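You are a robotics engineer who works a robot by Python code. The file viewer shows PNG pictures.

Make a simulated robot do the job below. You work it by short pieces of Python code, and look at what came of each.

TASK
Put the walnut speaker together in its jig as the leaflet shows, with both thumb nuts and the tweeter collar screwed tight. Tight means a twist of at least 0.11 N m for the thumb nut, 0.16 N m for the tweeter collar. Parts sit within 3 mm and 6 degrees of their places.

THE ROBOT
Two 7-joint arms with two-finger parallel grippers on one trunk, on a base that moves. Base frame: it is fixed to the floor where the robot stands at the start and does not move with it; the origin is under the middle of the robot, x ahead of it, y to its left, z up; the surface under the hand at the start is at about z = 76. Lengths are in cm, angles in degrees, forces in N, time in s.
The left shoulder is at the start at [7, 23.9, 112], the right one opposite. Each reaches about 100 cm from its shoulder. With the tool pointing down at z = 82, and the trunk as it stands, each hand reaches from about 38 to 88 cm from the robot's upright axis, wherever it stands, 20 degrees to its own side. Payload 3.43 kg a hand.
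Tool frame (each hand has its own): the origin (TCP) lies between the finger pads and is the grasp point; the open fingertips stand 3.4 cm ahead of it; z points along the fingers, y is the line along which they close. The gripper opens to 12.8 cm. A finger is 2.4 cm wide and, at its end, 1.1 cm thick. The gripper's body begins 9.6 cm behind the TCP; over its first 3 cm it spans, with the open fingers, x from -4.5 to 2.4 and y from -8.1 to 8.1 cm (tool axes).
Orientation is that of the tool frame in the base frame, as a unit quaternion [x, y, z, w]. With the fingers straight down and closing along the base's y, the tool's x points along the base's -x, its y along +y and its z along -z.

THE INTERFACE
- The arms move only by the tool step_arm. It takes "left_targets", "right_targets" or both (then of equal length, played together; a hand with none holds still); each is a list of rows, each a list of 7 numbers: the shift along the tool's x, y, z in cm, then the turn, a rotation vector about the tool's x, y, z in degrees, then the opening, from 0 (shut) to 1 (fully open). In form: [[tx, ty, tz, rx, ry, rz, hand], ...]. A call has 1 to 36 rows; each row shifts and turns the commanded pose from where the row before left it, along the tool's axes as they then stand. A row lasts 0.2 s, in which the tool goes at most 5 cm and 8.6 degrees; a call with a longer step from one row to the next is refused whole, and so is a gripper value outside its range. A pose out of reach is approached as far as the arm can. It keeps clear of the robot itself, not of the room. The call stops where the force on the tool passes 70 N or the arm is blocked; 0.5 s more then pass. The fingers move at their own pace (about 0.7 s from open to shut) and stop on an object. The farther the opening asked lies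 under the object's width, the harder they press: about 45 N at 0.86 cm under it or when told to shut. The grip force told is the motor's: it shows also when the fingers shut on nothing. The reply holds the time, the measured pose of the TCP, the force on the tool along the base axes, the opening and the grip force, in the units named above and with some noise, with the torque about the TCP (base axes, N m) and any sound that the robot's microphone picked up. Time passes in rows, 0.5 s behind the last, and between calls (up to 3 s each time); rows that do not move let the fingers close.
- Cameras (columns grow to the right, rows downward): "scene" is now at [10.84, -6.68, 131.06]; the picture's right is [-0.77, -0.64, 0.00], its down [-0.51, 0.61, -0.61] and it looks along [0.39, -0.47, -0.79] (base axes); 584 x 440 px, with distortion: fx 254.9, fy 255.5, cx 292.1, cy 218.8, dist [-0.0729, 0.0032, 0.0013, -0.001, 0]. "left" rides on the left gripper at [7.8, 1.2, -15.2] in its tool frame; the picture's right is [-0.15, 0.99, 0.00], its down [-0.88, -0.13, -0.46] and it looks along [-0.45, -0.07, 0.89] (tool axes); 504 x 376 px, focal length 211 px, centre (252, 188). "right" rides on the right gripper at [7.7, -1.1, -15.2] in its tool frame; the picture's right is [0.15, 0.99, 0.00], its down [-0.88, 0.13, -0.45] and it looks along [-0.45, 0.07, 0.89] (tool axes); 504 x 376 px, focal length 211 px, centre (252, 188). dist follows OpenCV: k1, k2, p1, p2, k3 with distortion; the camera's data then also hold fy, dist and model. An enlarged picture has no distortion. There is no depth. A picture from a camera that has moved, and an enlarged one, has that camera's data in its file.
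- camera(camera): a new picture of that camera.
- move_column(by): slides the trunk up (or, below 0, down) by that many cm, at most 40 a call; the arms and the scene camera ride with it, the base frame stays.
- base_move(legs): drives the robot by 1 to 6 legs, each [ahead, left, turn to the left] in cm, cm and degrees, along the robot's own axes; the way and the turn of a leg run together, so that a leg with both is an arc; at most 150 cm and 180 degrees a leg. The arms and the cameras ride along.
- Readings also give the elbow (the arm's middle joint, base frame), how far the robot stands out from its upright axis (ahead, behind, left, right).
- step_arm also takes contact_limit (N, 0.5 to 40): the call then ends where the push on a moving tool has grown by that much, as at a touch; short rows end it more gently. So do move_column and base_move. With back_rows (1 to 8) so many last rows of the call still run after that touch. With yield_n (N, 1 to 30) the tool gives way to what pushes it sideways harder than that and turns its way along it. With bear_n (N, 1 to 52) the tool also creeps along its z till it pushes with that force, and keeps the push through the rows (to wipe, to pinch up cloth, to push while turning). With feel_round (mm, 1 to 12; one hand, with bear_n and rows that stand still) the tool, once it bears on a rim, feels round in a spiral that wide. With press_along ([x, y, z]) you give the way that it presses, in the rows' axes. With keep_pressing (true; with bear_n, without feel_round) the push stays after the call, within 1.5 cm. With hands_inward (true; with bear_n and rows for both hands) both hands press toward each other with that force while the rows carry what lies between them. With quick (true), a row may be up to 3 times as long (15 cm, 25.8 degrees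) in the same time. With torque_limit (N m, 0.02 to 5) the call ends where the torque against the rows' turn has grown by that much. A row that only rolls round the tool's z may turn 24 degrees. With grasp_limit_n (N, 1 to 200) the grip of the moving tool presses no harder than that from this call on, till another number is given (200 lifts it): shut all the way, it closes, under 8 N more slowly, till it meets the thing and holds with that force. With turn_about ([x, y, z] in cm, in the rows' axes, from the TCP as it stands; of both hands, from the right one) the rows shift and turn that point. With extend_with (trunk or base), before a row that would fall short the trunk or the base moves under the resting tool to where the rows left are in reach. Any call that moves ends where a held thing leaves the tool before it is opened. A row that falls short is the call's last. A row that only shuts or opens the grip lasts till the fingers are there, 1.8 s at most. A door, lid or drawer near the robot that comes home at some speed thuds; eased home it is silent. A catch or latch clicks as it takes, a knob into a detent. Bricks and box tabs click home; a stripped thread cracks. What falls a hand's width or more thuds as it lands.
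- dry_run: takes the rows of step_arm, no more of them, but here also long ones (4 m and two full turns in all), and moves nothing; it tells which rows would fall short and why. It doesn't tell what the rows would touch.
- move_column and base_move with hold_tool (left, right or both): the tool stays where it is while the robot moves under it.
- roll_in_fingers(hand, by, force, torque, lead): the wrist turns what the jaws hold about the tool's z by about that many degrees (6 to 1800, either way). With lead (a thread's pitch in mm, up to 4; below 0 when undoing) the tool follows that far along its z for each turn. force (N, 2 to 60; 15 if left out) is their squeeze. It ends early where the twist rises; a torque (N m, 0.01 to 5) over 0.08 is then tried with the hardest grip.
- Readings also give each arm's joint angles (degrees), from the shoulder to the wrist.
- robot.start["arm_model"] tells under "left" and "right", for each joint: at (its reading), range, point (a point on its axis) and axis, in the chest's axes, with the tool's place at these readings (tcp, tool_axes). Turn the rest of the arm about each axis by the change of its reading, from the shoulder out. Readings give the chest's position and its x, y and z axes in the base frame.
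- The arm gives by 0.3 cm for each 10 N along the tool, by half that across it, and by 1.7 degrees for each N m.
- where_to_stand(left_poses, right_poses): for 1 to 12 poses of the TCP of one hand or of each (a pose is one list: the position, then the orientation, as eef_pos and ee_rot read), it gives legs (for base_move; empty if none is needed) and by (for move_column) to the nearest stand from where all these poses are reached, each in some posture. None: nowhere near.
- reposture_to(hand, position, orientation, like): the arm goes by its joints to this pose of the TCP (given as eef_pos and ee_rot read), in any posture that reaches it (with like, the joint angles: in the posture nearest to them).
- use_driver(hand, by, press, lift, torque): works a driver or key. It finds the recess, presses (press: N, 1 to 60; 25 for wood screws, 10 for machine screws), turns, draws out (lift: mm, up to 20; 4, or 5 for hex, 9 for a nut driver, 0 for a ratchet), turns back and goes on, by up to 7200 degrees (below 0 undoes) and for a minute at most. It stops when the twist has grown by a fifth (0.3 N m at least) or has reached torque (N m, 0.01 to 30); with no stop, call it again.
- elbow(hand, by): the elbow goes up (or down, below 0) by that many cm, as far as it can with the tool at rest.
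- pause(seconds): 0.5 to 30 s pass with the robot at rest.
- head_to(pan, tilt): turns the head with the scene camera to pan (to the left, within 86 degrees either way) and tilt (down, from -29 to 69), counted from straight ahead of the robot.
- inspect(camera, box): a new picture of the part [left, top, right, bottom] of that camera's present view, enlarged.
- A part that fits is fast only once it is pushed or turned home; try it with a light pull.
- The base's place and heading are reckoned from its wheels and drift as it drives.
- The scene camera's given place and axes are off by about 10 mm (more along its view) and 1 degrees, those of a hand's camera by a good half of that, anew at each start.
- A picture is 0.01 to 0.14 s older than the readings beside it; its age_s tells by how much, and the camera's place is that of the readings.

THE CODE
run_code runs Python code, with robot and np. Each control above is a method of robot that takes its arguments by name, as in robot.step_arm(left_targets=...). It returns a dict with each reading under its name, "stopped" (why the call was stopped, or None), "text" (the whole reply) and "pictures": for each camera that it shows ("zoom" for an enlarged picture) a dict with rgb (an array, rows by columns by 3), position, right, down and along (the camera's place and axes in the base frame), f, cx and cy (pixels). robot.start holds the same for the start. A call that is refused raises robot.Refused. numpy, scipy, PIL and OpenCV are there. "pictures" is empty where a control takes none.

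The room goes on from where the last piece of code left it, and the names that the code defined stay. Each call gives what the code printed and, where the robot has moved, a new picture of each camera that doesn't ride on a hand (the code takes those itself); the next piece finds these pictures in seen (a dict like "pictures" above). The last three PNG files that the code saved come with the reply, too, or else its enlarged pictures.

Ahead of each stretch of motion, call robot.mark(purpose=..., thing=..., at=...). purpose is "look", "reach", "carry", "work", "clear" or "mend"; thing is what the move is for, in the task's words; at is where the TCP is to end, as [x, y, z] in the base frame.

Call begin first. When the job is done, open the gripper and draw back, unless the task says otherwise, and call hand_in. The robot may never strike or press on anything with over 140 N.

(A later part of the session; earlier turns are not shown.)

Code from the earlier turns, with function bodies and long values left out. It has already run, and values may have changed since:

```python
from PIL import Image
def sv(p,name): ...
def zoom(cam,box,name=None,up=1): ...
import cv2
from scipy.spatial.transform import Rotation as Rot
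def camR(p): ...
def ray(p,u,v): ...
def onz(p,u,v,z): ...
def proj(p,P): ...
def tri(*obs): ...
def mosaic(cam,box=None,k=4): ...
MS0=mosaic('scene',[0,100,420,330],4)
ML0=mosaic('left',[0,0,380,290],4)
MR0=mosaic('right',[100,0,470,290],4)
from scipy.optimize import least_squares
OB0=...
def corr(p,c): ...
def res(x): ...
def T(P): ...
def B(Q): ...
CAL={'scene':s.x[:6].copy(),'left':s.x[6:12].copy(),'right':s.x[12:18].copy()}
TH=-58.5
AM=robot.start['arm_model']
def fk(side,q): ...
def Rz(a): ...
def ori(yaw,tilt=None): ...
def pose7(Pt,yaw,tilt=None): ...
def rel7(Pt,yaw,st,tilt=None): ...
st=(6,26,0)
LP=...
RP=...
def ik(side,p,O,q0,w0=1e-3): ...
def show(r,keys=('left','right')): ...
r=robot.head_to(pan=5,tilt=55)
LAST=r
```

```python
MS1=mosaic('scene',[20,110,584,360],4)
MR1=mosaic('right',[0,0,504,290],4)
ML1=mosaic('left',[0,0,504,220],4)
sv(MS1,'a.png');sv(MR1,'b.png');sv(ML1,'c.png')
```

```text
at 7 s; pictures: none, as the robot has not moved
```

View /workdir/runs/start0/a.png

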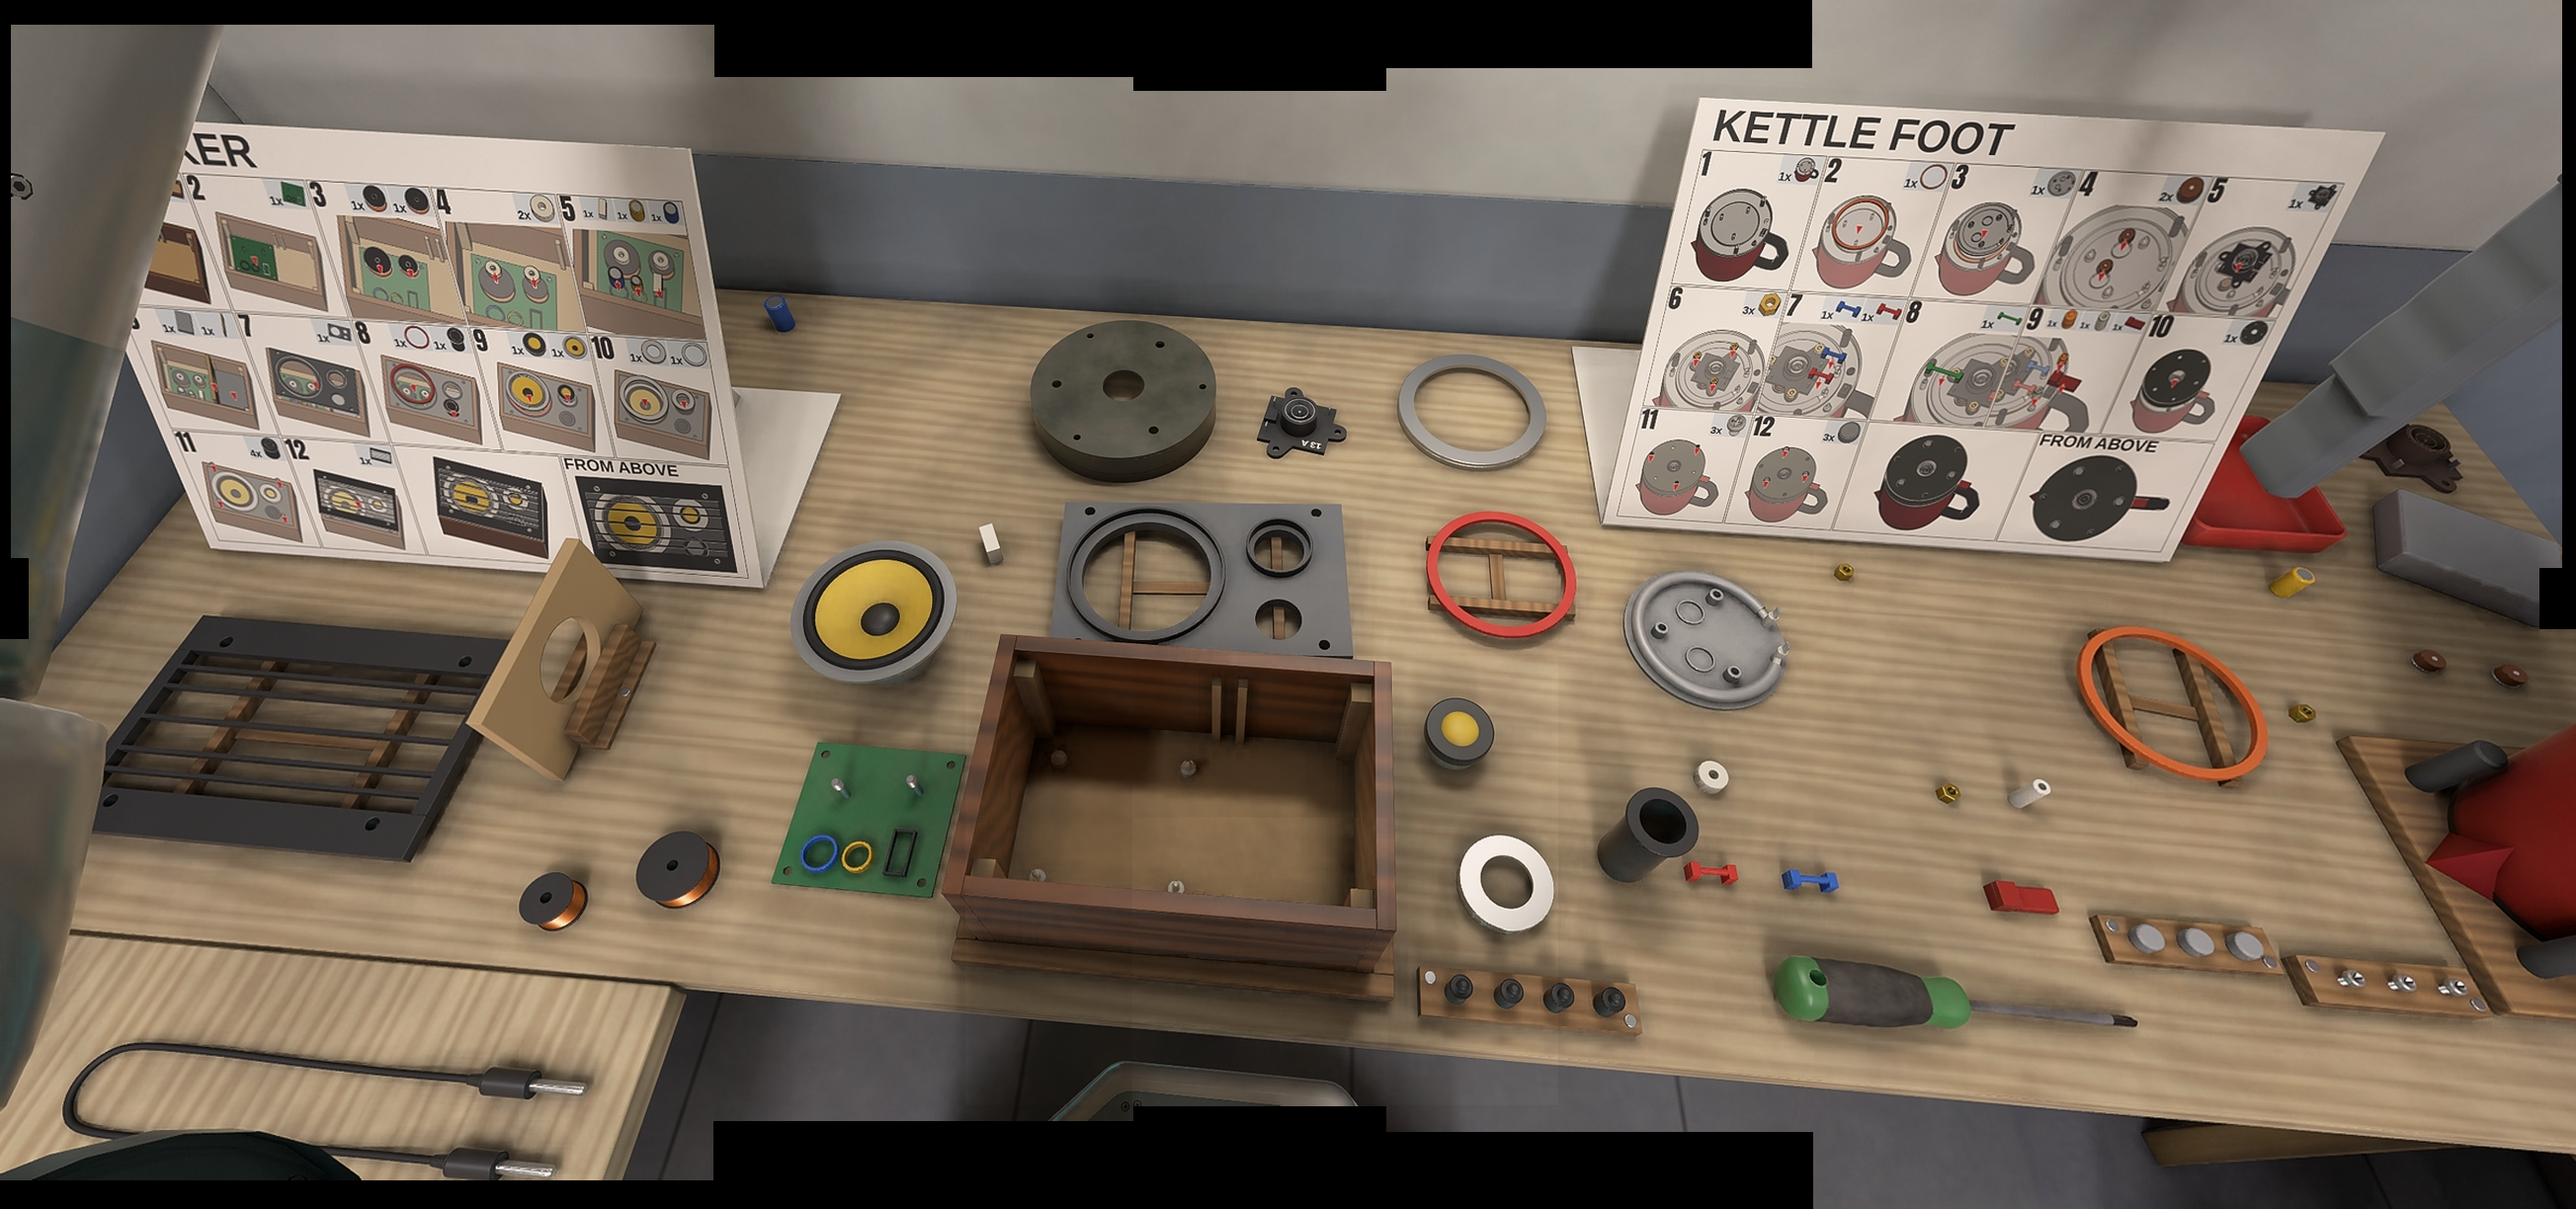

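View /workdir/runs/start0/b.png

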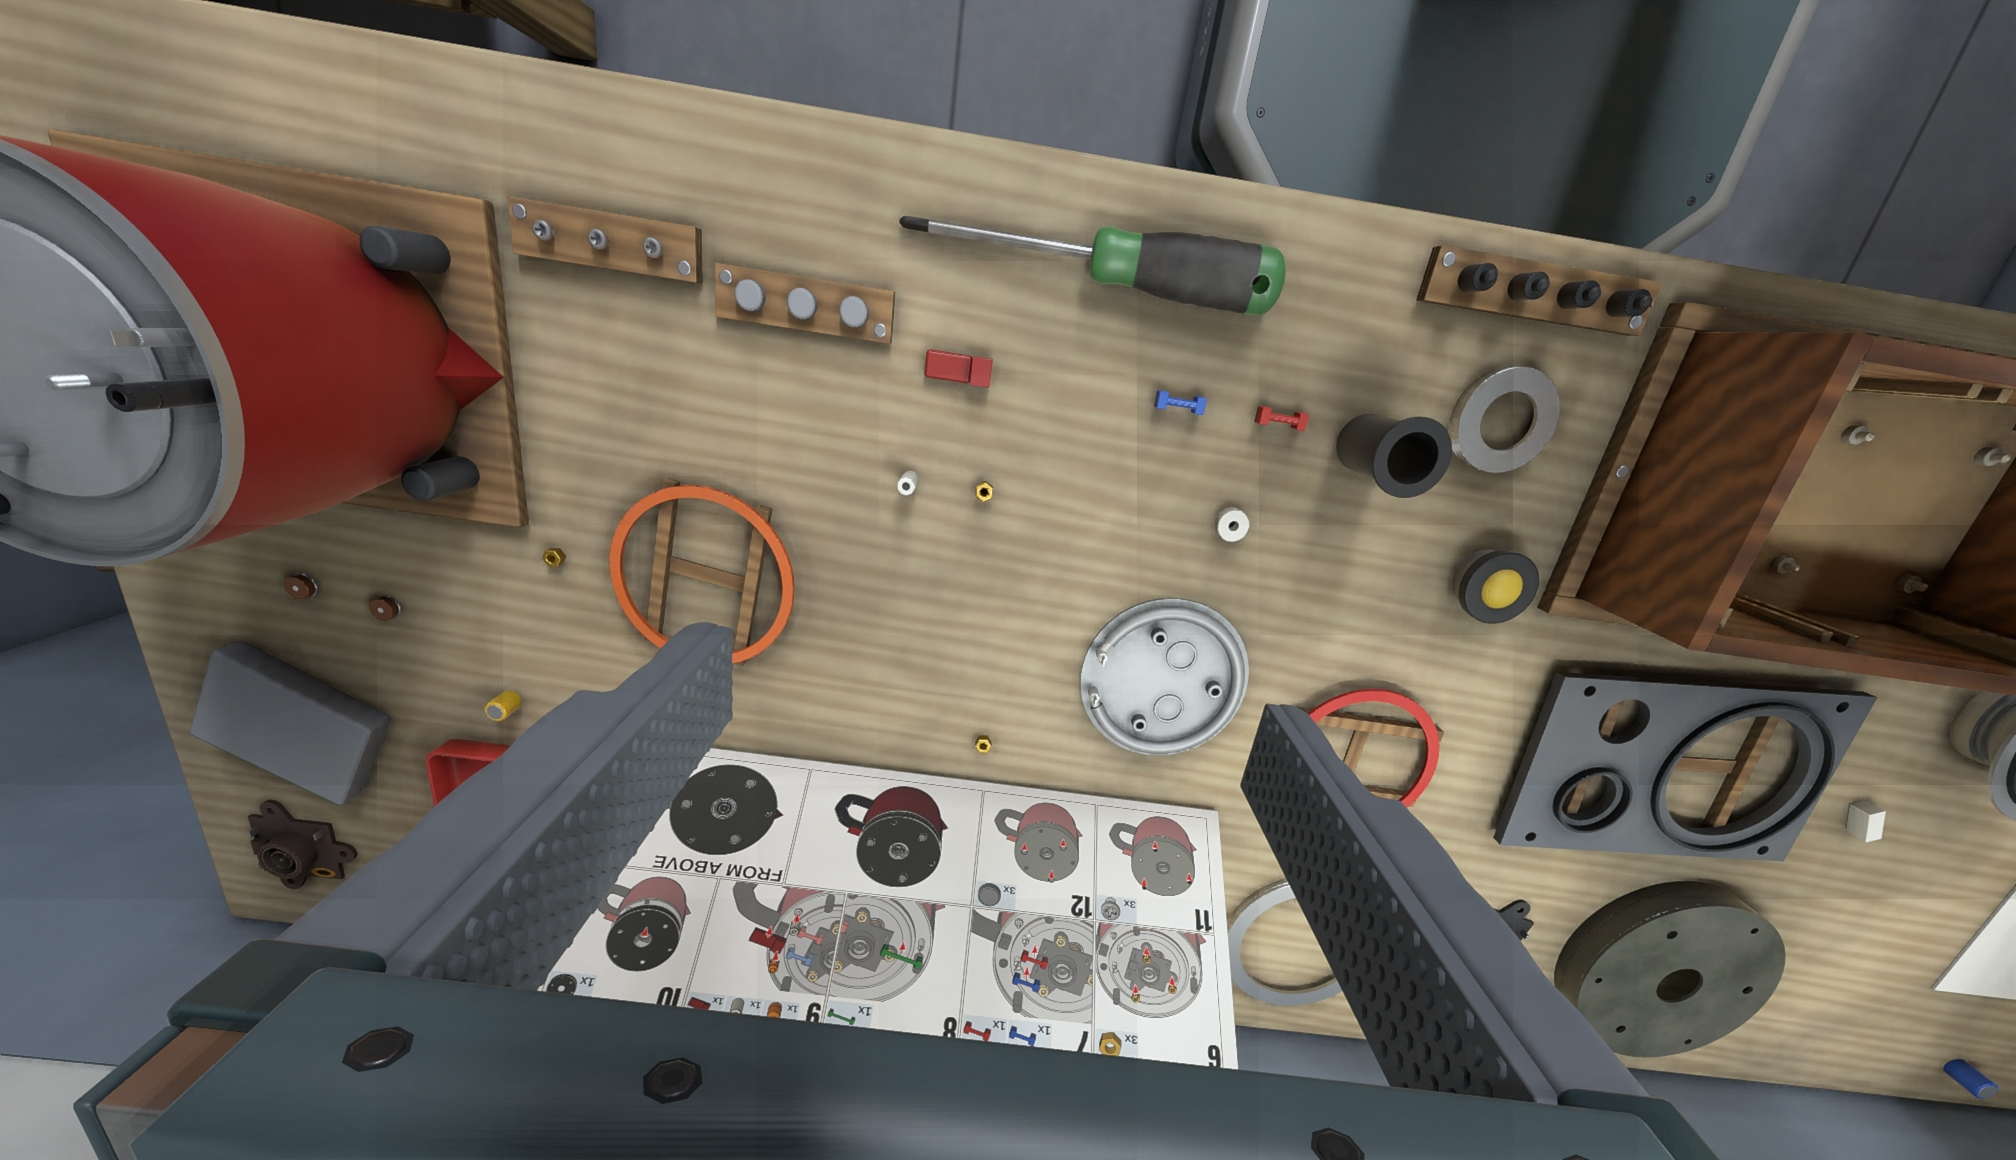

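View /workdir/runs/start0/c.png

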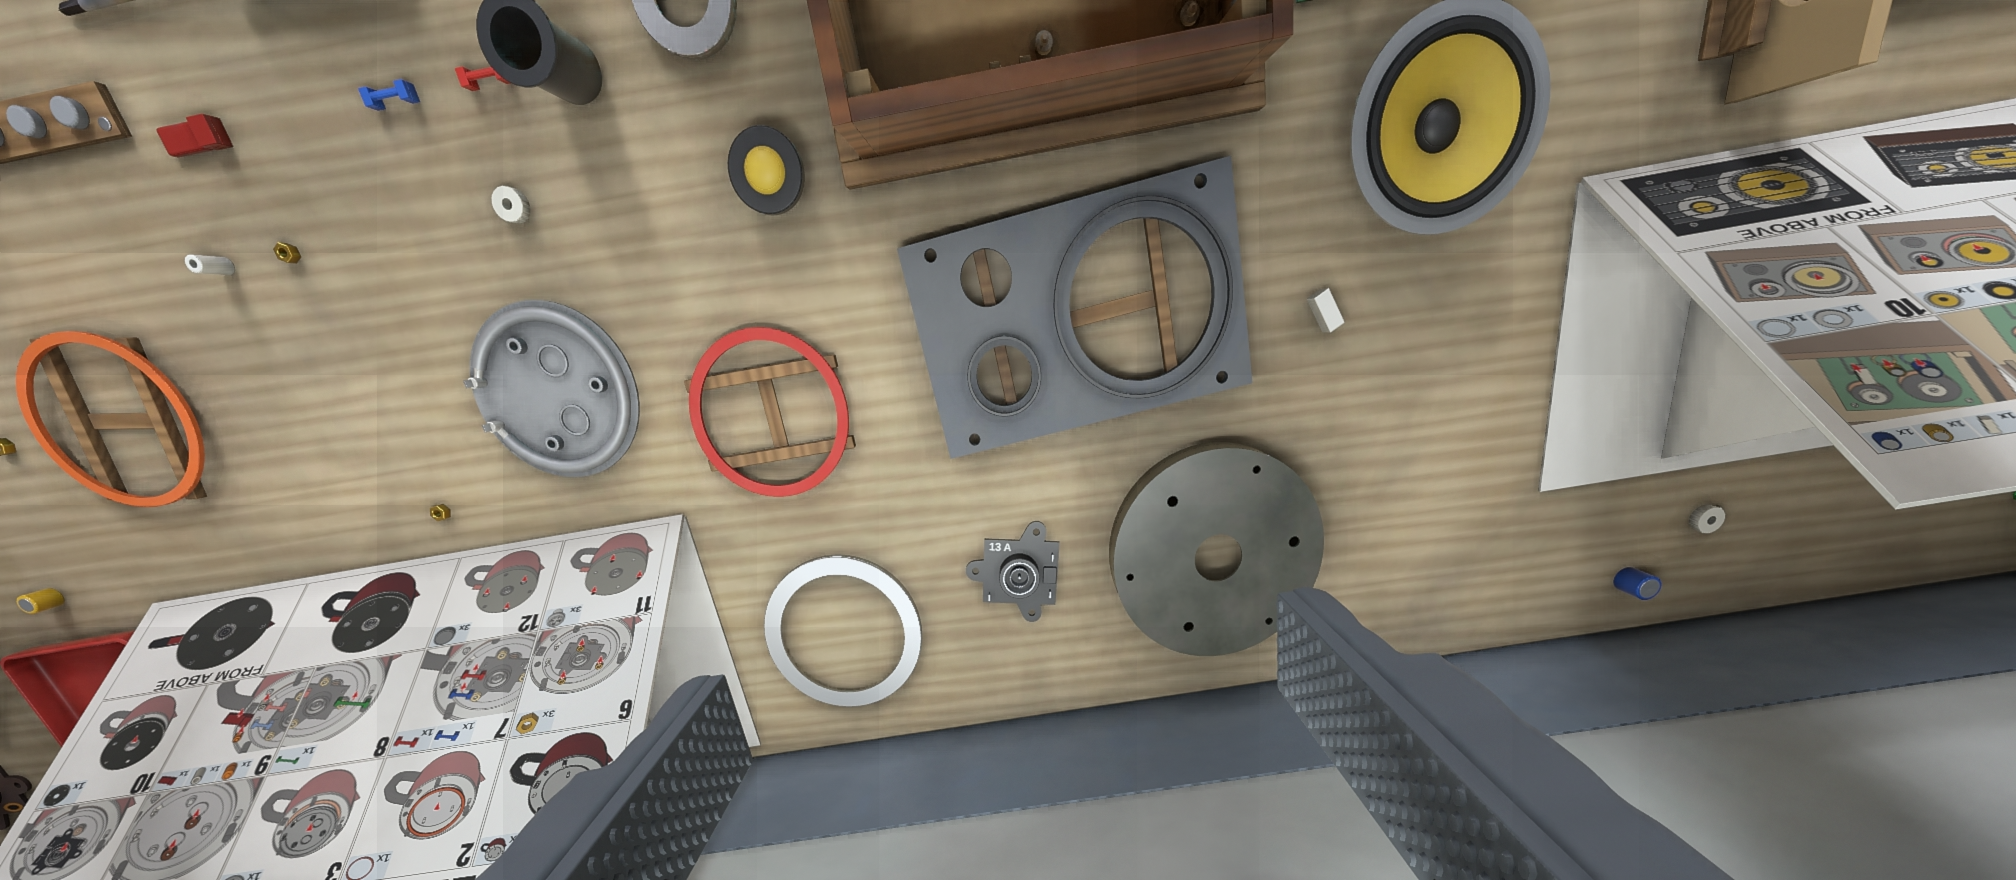

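```python
IMG={};OBS={}   # IMG[id]=pic with cam, stand ; OBS[point][imgid]=(u,v)
def addimg(i,p,stand): p['stand']=stand; IMG[i]=p
for i,p in dict(S0=MS0,L0=ML0,R0=MR0).items(): addimg(i,p,0)
for i,p in dict(S1=MS1,L1=ML1,R1=MR1).items(): addimg(i,p,1)
for n,d in OB0.items():
    for k,uv in d.items(): OBS.setdefault(n,{})[k+'0']=uv
def addobs(i,d,sc=1.0):
    for n,uv in d.items(): OBS.setdefault(n,{})[i]=(uv[0]*sc,uv[1]*sc)
addobs('S1',dict(cBL=(1001,635),cBR=(1391,662),cFR=(1396,931),cFL=(943,894),bhBL=(1090,511),bhBR=(1316,512),bhFR=(1324,645),conn=(1299,411),k1=(1153,430),k2=(1202,386),k3=(1159,344),k4=(1076,437),k5=(1056,383),k6=(1089,335),coilS=(545,898),coilB=(672,865),pFL=(787,871),pBL=(825,754),gh=(372,823),ps1=(1430,977),ps2=(1630,1020),kb1=(1661,630),kb2=(1716,596),bs=(625,692),bBR=(1340,505),bBL=(1065,502),leafR=(765,587),leafB=(840,394),pcFL=(772,883),pcBL=(817,742),nut2=(1713,775),yel=(2302,577),blue=(776,302),leafT=(691,149),kleafB=(1602,524),kleafR=(2169,561),wh=(2042,788),br1=(2432,659),br2=(2513,674),fs1=(2112,926),fs2=(2270,961),fs3=(2312,966),fs4=(2478,1003),tubeT=(1663,821),padA=(2400,489)),2607/2576)
addobs('R1',dict(bhBL=(1763,850),bhBR=(1530,836),bhFR=(1589,691),bhFL=(1842,707),k1=(1671,934),k2=(1599,980),k3=(1620,1029),k4=(1742,924),k5=(1747,990),k6=(1689,1041),ps1=(1636,322),ps2=(1449,259),kb1=(1214,690),kb2=(1139,723),jsR=(1621,471),cBR=(1689,646),cFR=(1849,334),bBR=(1500,843),bBL=(1784,860),leafB=(1934,990),nut2=(1233,525),yel=(497,712),blue=(1987,1090),kleafB=(1217,811),wh=(906,486),br1=(380,609),br2=(296,587),fs1=(880,329),fs2=(726,276),fs3=(684,267),fs4=(519,210),tubeT=(1411,457),padA=(341,804)))
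addobs('L1',dict(bhBL=(1221,377),bhBR=(974,439),bhFR=(930,255),bhFL=(1200,180),conn=(1019,577),k1=(1172,501),k2=(1130,577),k3=(1188,626),k4=(1256,469),k5=(1294,541),k6=(1268,621),kb1=(598,384),kb2=(553,443),bBR=(949,458),bBL=(1252,381),leafB=(1541,491),cBR=(833,126),nut2=(507,204),nut1=(1710,520),yel=(24,603),blue=(1650,590),leafT=(1897,508),kleafB=(682,514),wh=(192,264),fs1=(104,124),tubeT=(515,40)))
addobs('S0',dict(nut1=(678,238),nut2=(1587,671),blue=(745,201),tubeT=(1488,683))); addobs('R0',dict(bhFL=(862,891)))
from scipy.sparse import lil_matrix
STAND={0:np.zeros(3),1:np.zeros(3)}; DIM={}; PTS={}; REF=1; WT={}
def cam_of(i,cal=None,st=None,di=None):
    p=IMG[i] if isinstance(i,str) else i
    q=corr(p,(cal or CAL)[p['cam']])
    d=(di if di is not None else DIM).get(i) if isinstance(i,str) else None
    if d is not None: q=corr(q,d)
    sx=(st or STAND).get(p.get('stand',REF),np.zeros(3))
    if np.any(sx):
        M=Rz(sx[2]); q['position']=M@q['position']+[sx[0],sx[1],0]
        for k in('right','down','along'): q[k]=M@q[k]
    return q
EXTRA=[]
def BA(verbose=True,thr=2.5):
    ids=list(IMG); nm=[n for n in OBS if len(OBS[n])>=2]; sts=[k for k in STAND if k!=REF]; cams=['scene','left','right']
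    for n in nm:
        if n not in PTS: PTS[n]=tri(*[(cam_of(i),*uv) for i,uv in OBS[n].items()])[0]
    x0=np.concatenate([CAL[c] for c in cams]+[STAND[k] for k in sts]+[DIM.get(i,np.zeros(6)) for i in ids]+[PTS[n] for n in nm])
    o1=18;o2=o1+3*len(sts);o3=o2+6*len(ids)
    per={i:[(j,OBS[n][i],WT.get(n,1.0)) for j,n in enumerate(nm) if i in OBS[n]] for i in ids}
    per={i:(np.array([a[0] for a in v],int),np.array([a[1] for a in v],float).reshape(-1,2),np.array([a[2] for a in v])) for i,v in per.items()}
    def un(x):
        cal={c:x[6*j:6*j+6] for j,c in enumerate(cams)}; st={k:x[o1+3*j:o1+3*j+3] for j,k in enumerate(sts)}; st[REF]=np.zeros(3)
        return cal,st,{i:x[o2+6*j:o2+6*j+6] for j,i in enumerate(ids)},x[o3:].reshape(-1,3)
    def f(x):
        cal,st,di,X=un(x); r=[]
        for i in ids:
            j,uv,w=per[i]
            if len(j):
                e=(proj(cam_of(i,cal,st,di),X[j])-uv)/(0.9*w[:,None]); n_=np.linalg.norm(e,axis=1,keepdims=True)+1e-9
                r.append((e*np.sqrt(8*np.log1p(n_**2/8))/n_).ravel())
        r+=[x[:6]/np.array([.6,.6,1.2,.6,.6,.6]),x[6:18]/0.35,x[o1:o2]/2.0]
        r+=[di[i]/np.array([.05,.05,.05,.06,.06,.06]) for i in ids]
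        for g in EXTRA: r.append(np.atleast_1d(g(cal,dict(zip(nm,X)))))
        return np.concatenate(r)
    m=len(f(x0)); J=lil_matrix((m,len(x0)),dtype=int); k=0
    for a,i in enumerate(ids):
        for j in per[i][0]:
            J[k:k+2,:o2]=1; J[k:k+2,o2+6*a:o2+6*a+6]=1; J[k:k+2,o3+3*j:o3+3*j+3]=1; k+=2
    for c in range(o3): J[k,c]=1; k+=1
    if k<m:
        J[k:,:18]=1
        for j,n in enumerate(nm):
            if not n.startswith('_'): J[k:,o3+3*j:o3+3*j+3]=1
    from scipy.optimize._numdiff import approx_derivative,group_columns
    import scipy.sparse as sp, scipy.sparse.linalg as spl
    J=J.tocsr(); gr=group_columns(J); x=x0.copy(); lam=1e-4; fx=f(x)
    for it in range(25):
        Jx=approx_derivative(f,x,method='2-point',abs_step=1e-5,f0=fx,sparsity=(J,gr)); H=(Jx.T@Jx).tocsc(); g=Jx.T@fx
        for _ in range(8):
            dx=-spl.spsolve(H+lam*sp.diags(H.diagonal()*1e-2+1e-6).tocsc(),g); fn=f(x+dx)
            if fn@fn<fx@fx: break
            lam*=10
        else: break
        done=fx@fx-fn@fn<1e-2; x=x+dx; fx=fn; lam/=10
        if done: break
    cal,st,di,X=un(x); CAL.update({c:v.copy() for c,v in cal.items()}); STAND.update(st); DIM.update(di); PTS.update(dict(zip(nm,X)))
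    if verbose:
        C=spl.splu(H); sd=np.sqrt(np.array([C.solve(np.eye(1,len(x),c)[0])[c] for c in range(18)]))
        for j,c in enumerate(cams): print(c,CAL[c].round(3),'sd',sd[6*j:6*j+6].round(2))
        print('stands',{k:v.round(2) for k,v in STAND.items()},'rms',fx.std().round(2))
        for i in ids:
            j,uv,w=per[i]
            if len(j):
                e=proj(cam_of(i),X[j])-uv
                print(i,len(j),DIM[i].round(2),[(nm[a],b.round(1).tolist()) for a,b in zip(j,e) if np.linalg.norm(b)>thr and not nm[a].startswith('_')])
BA()
for n in PTS: print(n,T(PTS[n]).round(2),end='; ')
```

```text
scene [ 0.201 -0.137  1.582 -0.204  0.425 -0.274] sd [0.12 0.19 0.21 0.11 0.14 0.16]
left [ 0.235  0.202  0.228 -0.281  0.192  0.23 ] sd [0.18 0.22 0.23 0.13 0.12 0.17]
right [ 0.215 -0.243 -0.332  0.301 -0.04  -0.235] sd [0.21 0.2  0.24 0.11 0.12 0.17]
stands {0: array([-0.44, -0.14, -0.27]), 1: array([0., 0., 0.])} rms 0.61
S0 34 [-0.   -0.01 -0.    0.01 -0.01  0.01] []
L0 24 [-0.03  0.01 -0.   -0.01 -0.03 -0.02] []
R0 19 [ 0.04 -0.01  0.02  0.    0.01 -0.02] []
S1 44 [ 0.    0.01  0.   -0.01  0.01 -0.01] []
L1 26 [ 0.04 -0.01  0.01  0.01  0.04  0.03] []
R1 33 [-0.03  0.01 -0.02  0.01 -0.01  0.01] [('k4', [12.3, 6.3])]
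cBL [49.18 40.11 86.52]; cBR [48.98 17.07 86.66]; cFR [34.07 17.13 86.56]; cFL [34.19 40.06 86.6 ]; bhBL [64.83 37.9  77.72]; bhBR [65.95 20.91 77.73]; bhFR [54.76 20.15 77.73]; conn [75.98 22.38 77.75]; k1 [72.1 33.8 78.9]; k2 [76.94 30.36 78.95]; k3 [81.42 34.28 78.96]; k4 [70.93 39.69 78.9 ]; k5 [76.37 42.15 78.91]; k6 [81.95 40.23 79.  ]; coilS [34.47 65.9  77.79]; coilB [36.86 59.21 77.72]; pFL [37.44 52.89 76.1 ]; pBL [45.08 52.79 76.09]; gh [37.99 78.51 77.71]; jsR [41.51 16.4  77.09]; ps1 [34.01 13.76 76.86]; ps2 [32.5   2.56 76.86]; kb1 [58.37 -3.76 76.51]; kb2 [61.47 -8.26 76.57]; bs [48.32 67.45 76.39]; bBR [66.82 19.01 77.69]; bBL [65.42 39.89 77.72]; leafR [57.18 60.88 76.41]; leafB [76.52 60.89 75.98]; pcFL [36.69 53.66 75.97]; pcBL [45.86 53.57 76.  ]; nut2 [47.65 -5.25 76.64]; yel [ 65.44 -50.33  78.15]; blue [84.31 68.04 78.58]; leafT [ 72.48  60.86 102.15]; kleafB [67.65 -1.15 76.2 ]; wh [ 47.67 -25.    78.32]; br1 [ 60.07 -57.79  76.43]; br2 [ 59.26 -62.73  76.45]; fs1 [ 39.85 -27.24  76.57]; fs2 [ 38.4  -35.53  76.79]; fs3 [ 38.26 -37.69  76.94]; fs4 [ 36.82 -45.99  77.1 ]; tubeT [42.03  1.22 82.82]; padA [ 74.01 -61.87  78.28]; bhFL [53.62 37.13 77.71]; nut1 [80.45 72.83 76.89];
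at 7 s; pictures: none, as the robot has not moved
```

```python
del OBS['k4']['R1']
def state(r=None):
    global ST
    if r is not None: ST=r
    return ST
state(LAST)
def tool(side,r=None):
    r=r or ST; return np.array(r[side+'_eef_pos'],float),Rot.from_quat(r[side+'_ee_rot']).as_matrix()
NOM={}
for side,M_,rr in(('left',ML1,LAST),('right',MR1,LAST)):
    p,O=tool(side,rr); NOM[side]=dict(position=O.T@(M_['position']-p),right=O.T@M_['right'],down=O.T@M_['down'],along=O.T@M_['along'])
    print(side,{k:v.round(3) for k,v in NOM[side].items()})
for side,M_ in(('left',ML0),('right',MR0)):
    p,O=tool(side,robot.start); d=dict(position=O.T@(M_['position']-p),right=O.T@M_['right'],down=O.T@M_['down'],along=O.T@M_['along'])
    print(side,{k:v.round(3) for k,v in d.items()})
def draw(p,pts=(),lines=(),name='a.png',up=2,crop=None):
    im=p['rgb']; x0=y0=0
    if crop is not None:
        x0,y0,x1,y1=[int(v) for v in crop]; x0=max(x0,0);y0=max(y0,0); im=im[y0:y1,x0:x1]
    im=cv2.resize(im,None,fx=up,fy=up,interpolation=cv2.INTER_CUBIC)
    tf=lambda uv:((np.array(uv)-[x0,y0])*up-0.5)
    for L in lines:
        col=(0,255,255)
        if isinstance(L,tuple): L,col=L
        cv2.polylines(im,[np.round(tf(proj(p,L))*16).astype(np.int32)],False,col,1,cv2.LINE_AA,4)
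    for P in pts:
        u,v=np.round(tf(proj(p,P)[0])).astype(int); cv2.drawMarker(im,(int(u),int(v)),(255,0,0),cv2.MARKER_CROSS,9,1)
    if name: Image.fromarray(im).save(name)
    return im
ims=[];FZ={}
for side in('left','right'):
    row=[]
    for sg in(-1,1):
        c=dict(NOM[side],f=211,cx=252,cy=188); u,v=proj(c,[0,sg*6.39,3.4])[0]
        z=zoom(side,[int(u-42),int(v-25),int(u+42),int(v+38)]); z=dict(z,**NOM[side]); FZ[side,sg]=z; z=corr(z,CAL[side])
        row.append(draw(z,lines=[np.array([[1.2,sg*6.39,0],[1.2,sg*6.39,3.4],[-1.2,sg*6.39,3.4],[-1.2,sg*6.39,0]]),np.array([[1.2,sg*6.39,3.4],[1.2,sg*7.49,3.4],[1.2,sg*7.49,0]])],name=None,up=2))
    Image.fromarray(np.hstack(row)).save('a.png' if side=='left' else 'b.png')
```

```text
left {'position': array([  7.786,   1.1  , -15.24 ]), 'right': array([-0.146,  0.989,  0.   ]), 'down': array([-0.881, -0.13 , -0.456]), 'along': array([-0.451, -0.067,  0.89 ])}
right {'position': array([  7.772,  -0.934, -15.21 ]), 'right': array([ 0.149,  0.989, -0.003]), 'down': array([-0.882,  0.131, -0.453]), 'along': array([-0.448,  0.07 ,  0.891])}
left {'position': array([  7.58 ,   1.11 , -15.058]), 'right': array([-0.147,  0.989,  0.002]), 'down': array([-0.881, -0.13 , -0.456]), 'along': array([-0.45 , -0.068,  0.89 ])}
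right {'position': array([  7.738,  -1.115, -15.142]), 'right': array([0.148, 0.989, 0.002]), 'down': array([-0.881,  0.133, -0.454]), 'along': array([-0.45 ,  0.065,  0.891])}
at 7 s; pictures: none, as the robot has not moved
```

```python
import os,shutil
NPIC=[0]
def out(im,tag='p'):
    NPIC[0]+=1; n=f'{tag}{NPIC[0]:04d}.png'; Image.fromarray(im if isinstance(im,np.ndarray) else im['rgb']).save(n); return n
print(out(np.array(Image.open('a.png'))),out(np.array(Image.open('b.png'))), os.getcwd())
```

```text
p0001.png p0002.png /workdir/runs/start0
at 7 s; pictures: none, as the robot has not moved
```

View /workdir/runs/start0/p0001.png

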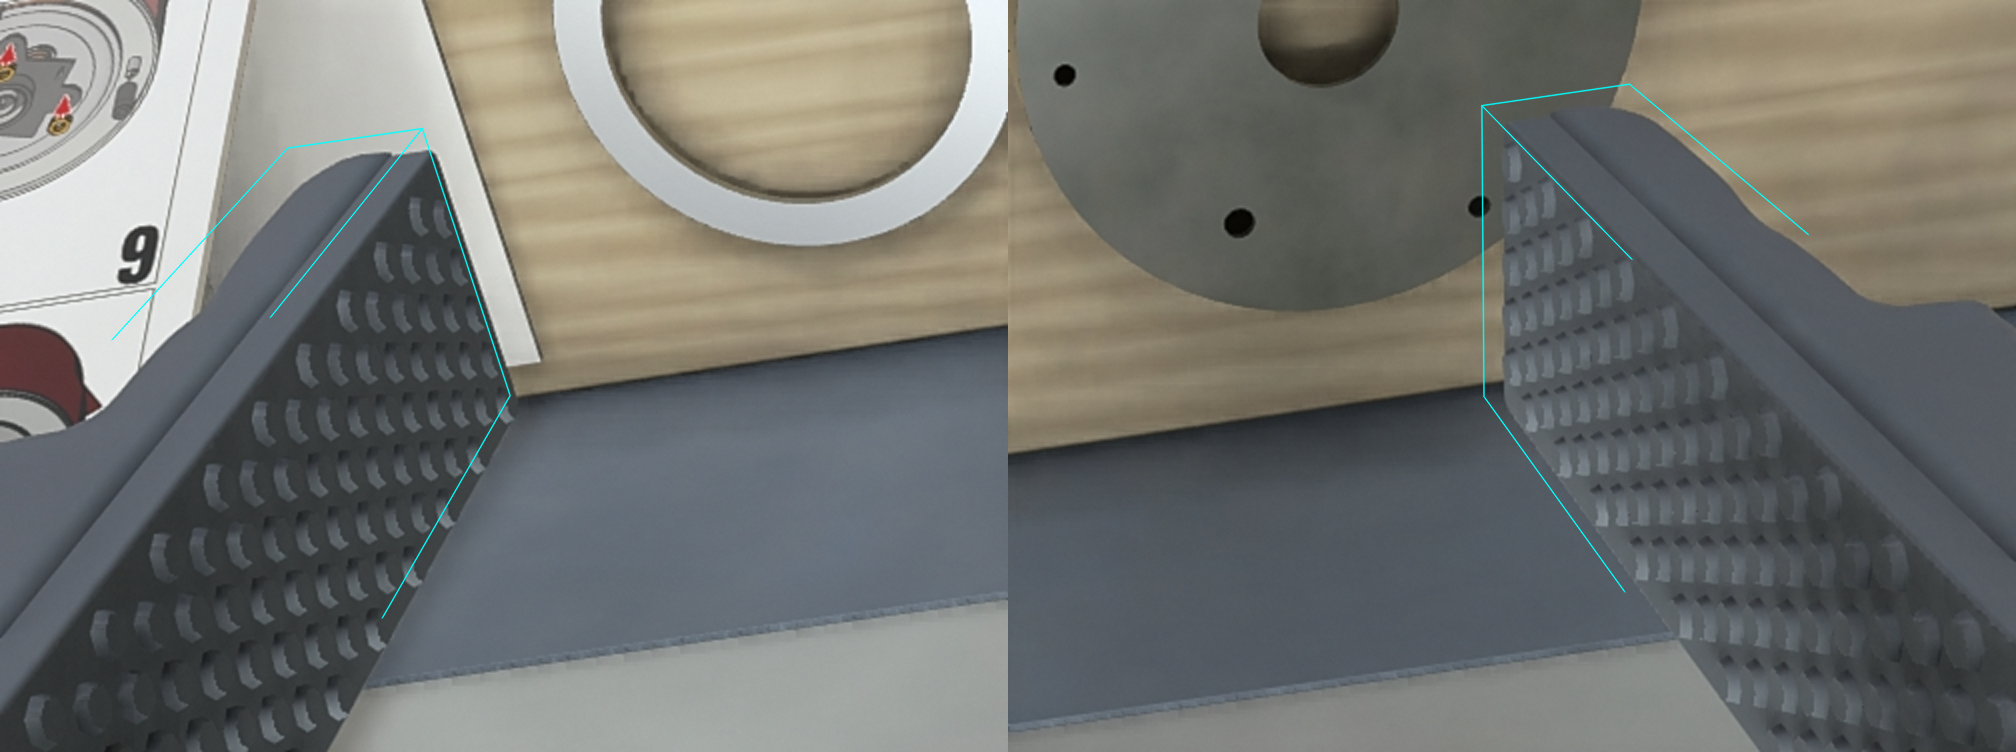

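View /workdir/runs/start0/p0002.png

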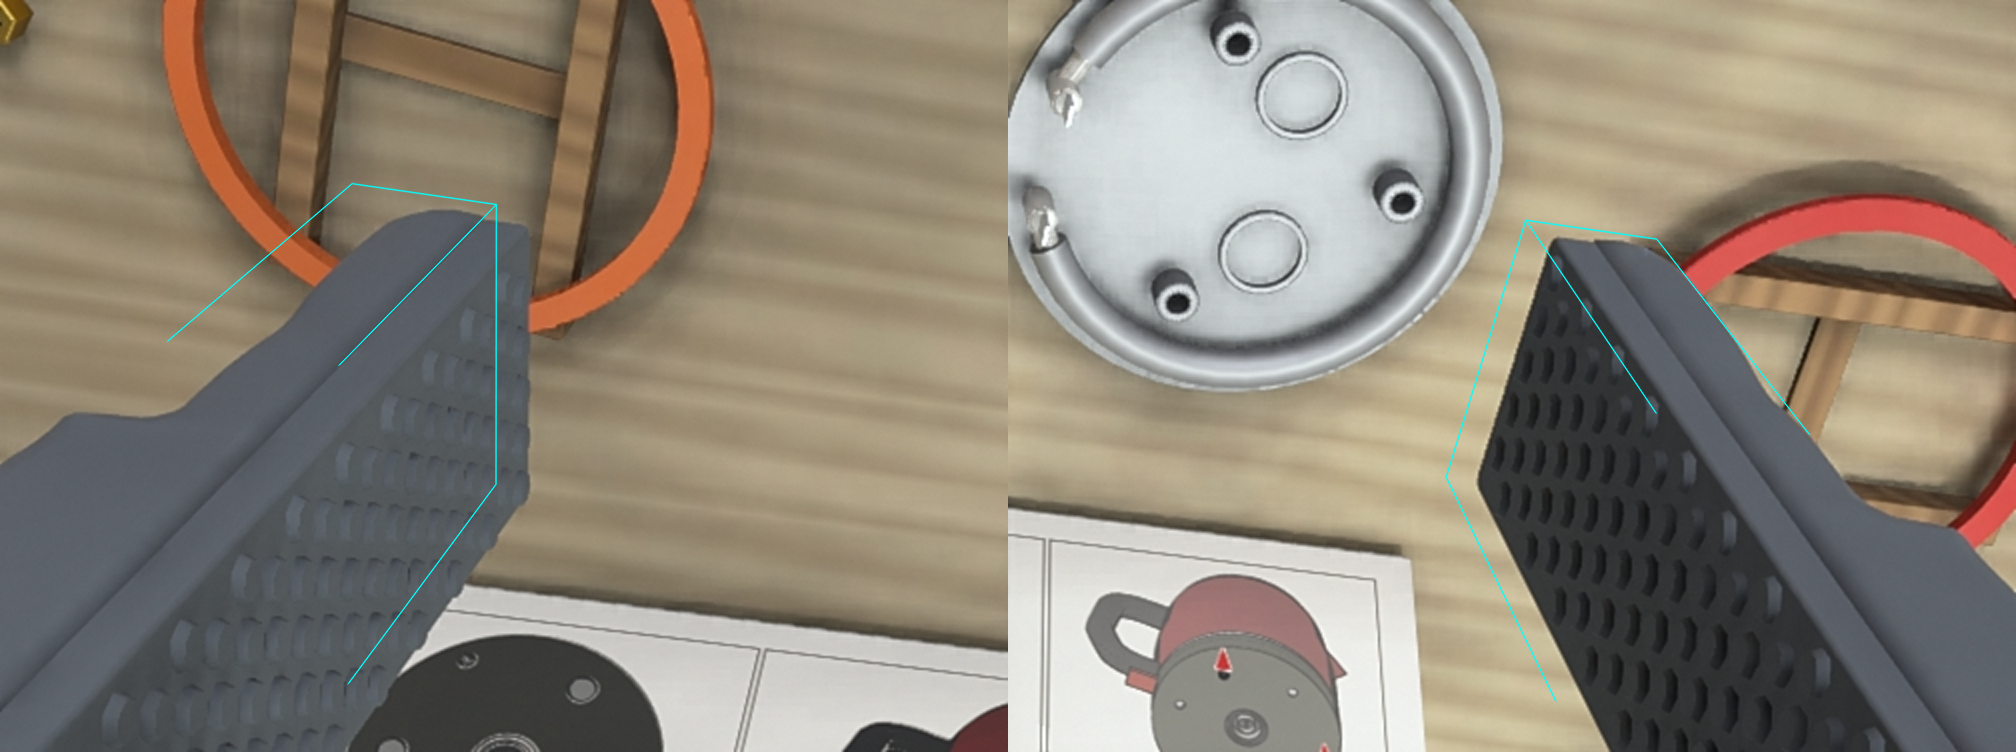

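```python
def mknom(sg,az=8.46,tl=27.05,rad=7.835,z=-15.2):
    a=np.radians(az)*sg;t=np.radians(tl); er=np.array([np.cos(a),np.sin(a),0]); rt=np.array([-np.sin(a),np.cos(a),0]); al=-np.sin(t)*er+np.array([0,0,np.cos(t)])
    return dict(position=er*rad+[0,0,z],right=rt,down=np.cross(al,rt),along=al)
NOM={'left':mknom(1),'right':mknom(-1)}; print(NOM)
FP={('left',-1):[(431,150),(515,405)],('left',1):[(1503-1008,117),(1505-1008,400)],('right',-1):[(528,226),(527,495)],('right',1):[(1555-1008,238),(1478-1008,483)]}
def fing(cal,P):
    r=[]
    for (side,sg),uv in FP.items():
        z=corr(dict(FZ[side,sg],**NOM[side]),cal[side])
        q=proj(z,[[1.15,sg*6.43,3.37],[-1.15,sg*6.43,3.37]]); r+=list(((q-np.array(uv)/2)/3.5).ravel())
    return np.array(r)
EXTRA[:]=[fing]; BA(); print((fing(CAL,0)*3.5).round(1))
def ortho(p,c,z,size=10,px=900,grid=1.0,name=None,lines=(),pts=()):
    "top view in table frame: up=+w, left=+u"
    s_=size/px; g=(np.arange(px)+0.5-px/2)*s_; U,Wv=np.meshgrid(c[1]-g,c[0]-g)
    P=B(np.stack([Wv,U,np.full_like(U,z)],-1).reshape(-1,3)); uv=proj(p,P).reshape(px,px,2).astype(np.float32)-0.5
    im=cv2.remap(p['rgb'],uv[...,0],uv[...,1],cv2.INTER_CUBIC)
    tp=lambda w,u:((c[1]-u)/s_+px/2-0.5,(c[0]-w)/s_+px/2-0.5)
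    if grid:
        ov=im.copy()
        for w in np.arange(np.ceil((c[0]-size/2)/grid)*grid,c[0]+size/2,grid):
            y=int(round(tp(w,0)[1])); cv2.line(ov,(0,y),(px,y),(0,255,255),1); cv2.putText(im,f'{w:g}',(2,y-2),0,0.45,(255,255,0),1,cv2.LINE_AA); cv2.putText(ov,f'{w:g}',(2,y-2),0,0.45,(255,255,0),1,cv2.LINE_AA)
        for u in np.arange(np.ceil((c[1]-size/2)/grid)*grid,c[1]+size/2,grid):
            x=int(round(tp(0,u)[0])); cv2.line(ov,(x,0),(x,px),(0,255,255),1); cv2.putText(im,f'{u:g}',(x+2,12),0,0.45,(255,255,0),1,cv2.LINE_AA); cv2.putText(ov,f'{u:g}',(x+2,12),0,0.45,(255,255,0),1,cv2.LINE_AA)
        im=cv2.addWeighted(im,0.75,ov,0.25,0)
    for L in lines:
        L=np.array(L); cv2.polylines(im,[np.round(np.stack(tp(L[:,0],L[:,1]),1)*16).astype(np.int32)],False,(255,0,255),1,cv2.LINE_AA,4)
    for P in pts:
        x,y=tp(P[0],P[1]); cv2.drawMarker(im,(int(round(x)),int(round(y))),(255,0,0),cv2.MARKER_CROSS,9,1)
    return im
for n in('pFL','pBL','pcFL','leafB','kleafB','cBL','cBR','cFL','cFR'): print(n,T(PTS[n]).round(2))
zb=T(PTS['pFL'])[2]
out(np.hstack([ortho(cam_of('L0'),(41.3,49),zb,12,800),ortho(cam_of('S1'),(41.3,49),zb,12,800)]))
out(np.hstack([ortho(cam_of('L0'),(41.6,30),78.3,24,900),ortho(cam_of('S1'),(41.6,30),78.3,24,900)]))
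r=robot.camera(camera='scene')
```

```text
{'left': {'position': array([  7.7497459 ,   1.15267667, -15.2       ]), 'right': array([-0.14711891,  0.98911881,  0.        ]), 'down': array([-0.88091911, -0.13102557, -0.45476788]), 'along': array([-0.44981946, -0.06690496,  0.89061   ])}, 'right': {'position': array([  7.7497459 ,  -1.15267667, -15.2       ]), 'right': array([0.14711891, 0.98911881, 0.        ]), 'down': array([-0.88091911,  0.13102557, -0.45476788]), 'along': array([-0.44981946,  0.06690496,  0.89061   ])}}
scene [ 0.211 -0.145  1.576 -0.204  0.531 -0.174] sd [0.09 0.11 0.08 0.11 0.09 0.09]
left [ 0.102  0.147  0.197 -0.26   0.099  0.347] sd [0.04 0.05 0.07 0.11 0.09 0.08]
right [ 0.294 -0.343 -0.46   0.32  -0.125 -0.12 ] sd [0.05 0.05 0.07 0.11 0.09 0.09]
stands {0: array([-0.41, -0.08, -0.27]), 1: array([0., 0., 0.])} rms 0.55
S0 34 [-0.   -0.01 -0.01  0.01 -0.01  0.01] []
L0 24 [-0.03  0.01 -0.01 -0.01 -0.03 -0.02] []
R0 19 [ 0.04 -0.01  0.02  0.    0.01 -0.01] []
S1 44 [ 0.01  0.01  0.01 -0.01  0.02 -0.01] []
L1 26 [ 0.04 -0.01  0.01  0.01  0.04  0.03] []
R1 32 [-0.04  0.   -0.02  0.01 -0.02  0.01] []
[-0.  -0.6  0.3 -0.3 -0.5  1.4 -0.5 -0.6 -0.6  0.7 -0.4 -1.   0.7  0.2
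  0.9  0.1]
pFL [37.47 52.72 76.26]
pBL [45.08 52.6  76.25]
pcFL [36.72 53.49 76.13]
leafB [76.46 60.6  76.14]
kleafB [67.45 -1.24 76.39]
cBL [49.14 39.95 86.65]
cBR [48.88 16.98 86.81]
cFL [34.19 39.94 86.74]
cFR [34.02 17.07 86.71]
at 7 s; pictures: p0003.png, p0004.png
```

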